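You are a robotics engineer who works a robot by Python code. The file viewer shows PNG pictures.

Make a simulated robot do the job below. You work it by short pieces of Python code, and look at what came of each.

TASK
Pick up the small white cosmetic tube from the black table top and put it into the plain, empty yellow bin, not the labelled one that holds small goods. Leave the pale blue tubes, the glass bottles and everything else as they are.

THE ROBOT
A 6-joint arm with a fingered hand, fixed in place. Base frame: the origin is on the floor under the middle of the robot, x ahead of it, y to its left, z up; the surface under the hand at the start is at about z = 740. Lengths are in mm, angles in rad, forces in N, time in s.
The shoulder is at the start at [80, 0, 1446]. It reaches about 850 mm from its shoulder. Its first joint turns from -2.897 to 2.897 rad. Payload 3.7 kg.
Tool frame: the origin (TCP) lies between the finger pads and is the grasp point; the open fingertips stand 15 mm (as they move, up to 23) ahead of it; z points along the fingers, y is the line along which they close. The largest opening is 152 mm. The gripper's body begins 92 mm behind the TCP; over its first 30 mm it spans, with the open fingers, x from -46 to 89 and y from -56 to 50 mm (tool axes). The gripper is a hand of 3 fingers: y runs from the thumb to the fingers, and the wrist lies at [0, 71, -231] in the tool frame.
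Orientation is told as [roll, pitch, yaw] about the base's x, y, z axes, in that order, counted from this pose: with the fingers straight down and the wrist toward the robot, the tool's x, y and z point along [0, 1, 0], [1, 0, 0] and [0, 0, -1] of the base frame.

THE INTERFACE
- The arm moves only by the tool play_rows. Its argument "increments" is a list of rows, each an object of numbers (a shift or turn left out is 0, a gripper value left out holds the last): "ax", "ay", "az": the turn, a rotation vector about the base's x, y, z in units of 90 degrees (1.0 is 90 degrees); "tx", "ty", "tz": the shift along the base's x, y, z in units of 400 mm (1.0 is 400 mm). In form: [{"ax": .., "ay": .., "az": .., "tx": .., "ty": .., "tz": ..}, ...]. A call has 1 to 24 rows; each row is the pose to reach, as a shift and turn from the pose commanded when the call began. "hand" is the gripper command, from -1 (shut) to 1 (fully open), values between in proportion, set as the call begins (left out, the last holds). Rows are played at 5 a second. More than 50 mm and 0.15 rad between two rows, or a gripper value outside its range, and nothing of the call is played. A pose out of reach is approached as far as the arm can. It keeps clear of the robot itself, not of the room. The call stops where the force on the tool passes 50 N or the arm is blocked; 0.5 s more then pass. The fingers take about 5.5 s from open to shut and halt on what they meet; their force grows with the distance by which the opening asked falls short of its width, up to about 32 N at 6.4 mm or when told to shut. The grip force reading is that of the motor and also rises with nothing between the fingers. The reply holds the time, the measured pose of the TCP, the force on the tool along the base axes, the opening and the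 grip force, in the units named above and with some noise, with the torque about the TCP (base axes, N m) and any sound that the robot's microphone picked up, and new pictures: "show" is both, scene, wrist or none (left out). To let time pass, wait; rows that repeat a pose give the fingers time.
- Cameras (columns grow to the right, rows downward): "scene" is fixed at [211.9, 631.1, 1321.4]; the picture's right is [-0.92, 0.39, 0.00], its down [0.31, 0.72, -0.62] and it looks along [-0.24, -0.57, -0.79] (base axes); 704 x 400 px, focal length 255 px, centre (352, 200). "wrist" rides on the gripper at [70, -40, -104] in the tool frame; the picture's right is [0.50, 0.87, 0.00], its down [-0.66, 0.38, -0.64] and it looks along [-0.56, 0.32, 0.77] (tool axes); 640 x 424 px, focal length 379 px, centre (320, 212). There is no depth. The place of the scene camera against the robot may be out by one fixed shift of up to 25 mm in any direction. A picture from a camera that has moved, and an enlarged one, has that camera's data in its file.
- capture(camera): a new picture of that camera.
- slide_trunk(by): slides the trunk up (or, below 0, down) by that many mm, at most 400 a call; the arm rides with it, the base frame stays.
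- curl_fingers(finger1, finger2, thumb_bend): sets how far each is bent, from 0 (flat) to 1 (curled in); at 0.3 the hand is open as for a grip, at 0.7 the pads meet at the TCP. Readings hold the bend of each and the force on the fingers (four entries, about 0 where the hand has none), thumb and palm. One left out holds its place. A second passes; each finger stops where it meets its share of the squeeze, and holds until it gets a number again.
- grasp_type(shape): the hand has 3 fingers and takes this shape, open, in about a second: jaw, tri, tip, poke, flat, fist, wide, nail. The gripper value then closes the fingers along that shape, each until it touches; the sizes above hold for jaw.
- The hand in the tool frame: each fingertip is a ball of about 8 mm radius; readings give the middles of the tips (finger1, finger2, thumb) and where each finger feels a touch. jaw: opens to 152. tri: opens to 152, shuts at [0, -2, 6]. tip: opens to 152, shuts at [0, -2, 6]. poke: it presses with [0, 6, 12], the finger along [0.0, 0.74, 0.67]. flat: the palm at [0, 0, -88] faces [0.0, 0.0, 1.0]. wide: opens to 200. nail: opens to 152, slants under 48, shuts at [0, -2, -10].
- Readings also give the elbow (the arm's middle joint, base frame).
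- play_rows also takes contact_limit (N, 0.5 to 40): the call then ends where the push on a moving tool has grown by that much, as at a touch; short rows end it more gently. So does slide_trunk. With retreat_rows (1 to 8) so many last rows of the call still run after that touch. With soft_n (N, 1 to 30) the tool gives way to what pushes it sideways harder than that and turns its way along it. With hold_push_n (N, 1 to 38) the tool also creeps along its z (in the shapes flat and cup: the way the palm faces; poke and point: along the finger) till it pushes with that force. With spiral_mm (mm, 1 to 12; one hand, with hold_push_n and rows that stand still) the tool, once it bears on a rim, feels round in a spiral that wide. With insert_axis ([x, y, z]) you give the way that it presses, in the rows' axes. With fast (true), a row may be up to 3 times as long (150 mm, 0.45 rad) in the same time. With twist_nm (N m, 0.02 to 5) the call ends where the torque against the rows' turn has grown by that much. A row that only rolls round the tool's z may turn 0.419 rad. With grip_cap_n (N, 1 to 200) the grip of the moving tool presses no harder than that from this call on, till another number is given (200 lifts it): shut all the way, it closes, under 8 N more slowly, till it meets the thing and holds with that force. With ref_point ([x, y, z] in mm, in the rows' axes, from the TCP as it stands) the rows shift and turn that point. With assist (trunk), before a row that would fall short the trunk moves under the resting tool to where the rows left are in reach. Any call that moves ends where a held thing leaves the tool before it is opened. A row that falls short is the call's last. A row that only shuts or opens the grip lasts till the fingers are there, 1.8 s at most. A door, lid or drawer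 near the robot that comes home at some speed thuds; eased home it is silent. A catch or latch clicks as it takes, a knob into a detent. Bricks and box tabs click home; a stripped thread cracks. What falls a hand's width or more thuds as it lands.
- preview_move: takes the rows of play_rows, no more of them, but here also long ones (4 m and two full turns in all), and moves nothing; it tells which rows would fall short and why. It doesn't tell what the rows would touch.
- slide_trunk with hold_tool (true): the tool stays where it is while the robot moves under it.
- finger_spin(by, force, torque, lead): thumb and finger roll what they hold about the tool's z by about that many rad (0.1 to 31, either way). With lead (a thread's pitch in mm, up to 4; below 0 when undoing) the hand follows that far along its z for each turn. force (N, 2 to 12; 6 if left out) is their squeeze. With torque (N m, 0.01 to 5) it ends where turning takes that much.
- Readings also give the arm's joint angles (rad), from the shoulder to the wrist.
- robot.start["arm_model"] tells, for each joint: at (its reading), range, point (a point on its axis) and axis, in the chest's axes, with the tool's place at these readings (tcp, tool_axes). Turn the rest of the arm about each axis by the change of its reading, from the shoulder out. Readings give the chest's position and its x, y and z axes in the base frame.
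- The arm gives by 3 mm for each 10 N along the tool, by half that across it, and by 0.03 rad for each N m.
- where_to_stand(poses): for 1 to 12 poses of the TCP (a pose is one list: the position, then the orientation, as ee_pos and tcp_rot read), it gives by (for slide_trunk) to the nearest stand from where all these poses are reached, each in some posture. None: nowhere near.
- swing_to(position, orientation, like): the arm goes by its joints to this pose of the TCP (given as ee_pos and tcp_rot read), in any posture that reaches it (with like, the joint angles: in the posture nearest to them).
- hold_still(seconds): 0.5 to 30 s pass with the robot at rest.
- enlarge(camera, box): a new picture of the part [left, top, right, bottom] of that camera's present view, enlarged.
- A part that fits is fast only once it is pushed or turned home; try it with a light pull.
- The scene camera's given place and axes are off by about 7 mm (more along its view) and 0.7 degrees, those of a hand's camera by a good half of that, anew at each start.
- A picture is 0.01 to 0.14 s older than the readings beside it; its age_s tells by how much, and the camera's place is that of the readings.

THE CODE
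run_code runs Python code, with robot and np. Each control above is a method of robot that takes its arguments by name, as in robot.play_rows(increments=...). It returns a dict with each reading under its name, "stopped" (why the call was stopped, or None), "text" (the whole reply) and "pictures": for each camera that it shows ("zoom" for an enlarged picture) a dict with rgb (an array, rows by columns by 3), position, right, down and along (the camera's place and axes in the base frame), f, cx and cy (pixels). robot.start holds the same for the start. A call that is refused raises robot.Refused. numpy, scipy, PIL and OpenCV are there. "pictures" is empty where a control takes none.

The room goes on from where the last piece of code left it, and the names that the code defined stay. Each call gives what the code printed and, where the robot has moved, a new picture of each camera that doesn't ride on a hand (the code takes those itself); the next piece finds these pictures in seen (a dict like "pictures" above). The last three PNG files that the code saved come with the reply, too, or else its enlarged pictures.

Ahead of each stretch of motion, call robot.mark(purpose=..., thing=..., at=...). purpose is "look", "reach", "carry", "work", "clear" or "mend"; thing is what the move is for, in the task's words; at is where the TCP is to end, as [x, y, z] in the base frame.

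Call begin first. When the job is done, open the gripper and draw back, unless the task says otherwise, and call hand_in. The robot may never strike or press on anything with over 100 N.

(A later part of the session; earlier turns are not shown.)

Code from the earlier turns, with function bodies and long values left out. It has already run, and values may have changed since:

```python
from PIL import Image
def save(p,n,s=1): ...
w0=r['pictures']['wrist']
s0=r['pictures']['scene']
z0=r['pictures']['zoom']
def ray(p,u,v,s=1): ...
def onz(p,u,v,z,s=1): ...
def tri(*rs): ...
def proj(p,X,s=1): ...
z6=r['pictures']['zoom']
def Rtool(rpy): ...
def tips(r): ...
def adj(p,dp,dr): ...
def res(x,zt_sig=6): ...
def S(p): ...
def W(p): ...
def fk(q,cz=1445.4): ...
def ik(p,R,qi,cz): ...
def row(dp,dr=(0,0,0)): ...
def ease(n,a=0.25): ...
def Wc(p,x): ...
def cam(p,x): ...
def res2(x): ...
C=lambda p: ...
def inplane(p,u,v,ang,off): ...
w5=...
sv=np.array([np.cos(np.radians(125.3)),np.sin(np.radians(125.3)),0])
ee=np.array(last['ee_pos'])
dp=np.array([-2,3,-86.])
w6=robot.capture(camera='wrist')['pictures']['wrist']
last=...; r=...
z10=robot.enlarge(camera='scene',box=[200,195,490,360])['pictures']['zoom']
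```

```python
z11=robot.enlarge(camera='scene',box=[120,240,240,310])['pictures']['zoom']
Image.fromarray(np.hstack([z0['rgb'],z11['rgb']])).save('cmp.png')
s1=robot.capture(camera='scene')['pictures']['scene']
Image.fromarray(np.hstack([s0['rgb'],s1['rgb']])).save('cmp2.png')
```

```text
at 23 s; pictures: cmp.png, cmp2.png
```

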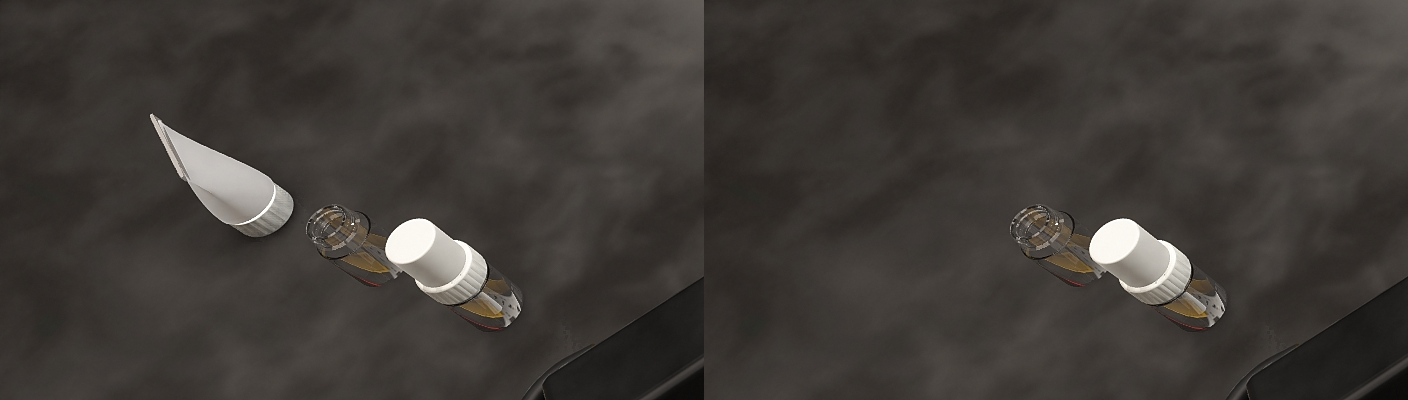

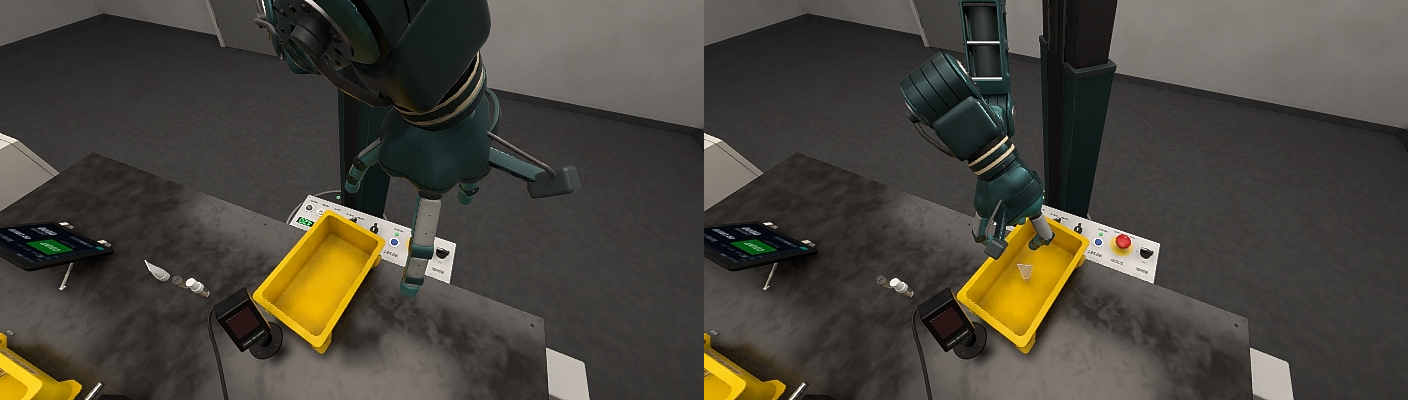

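Request:
hand_in()

```text
Handed in.
```

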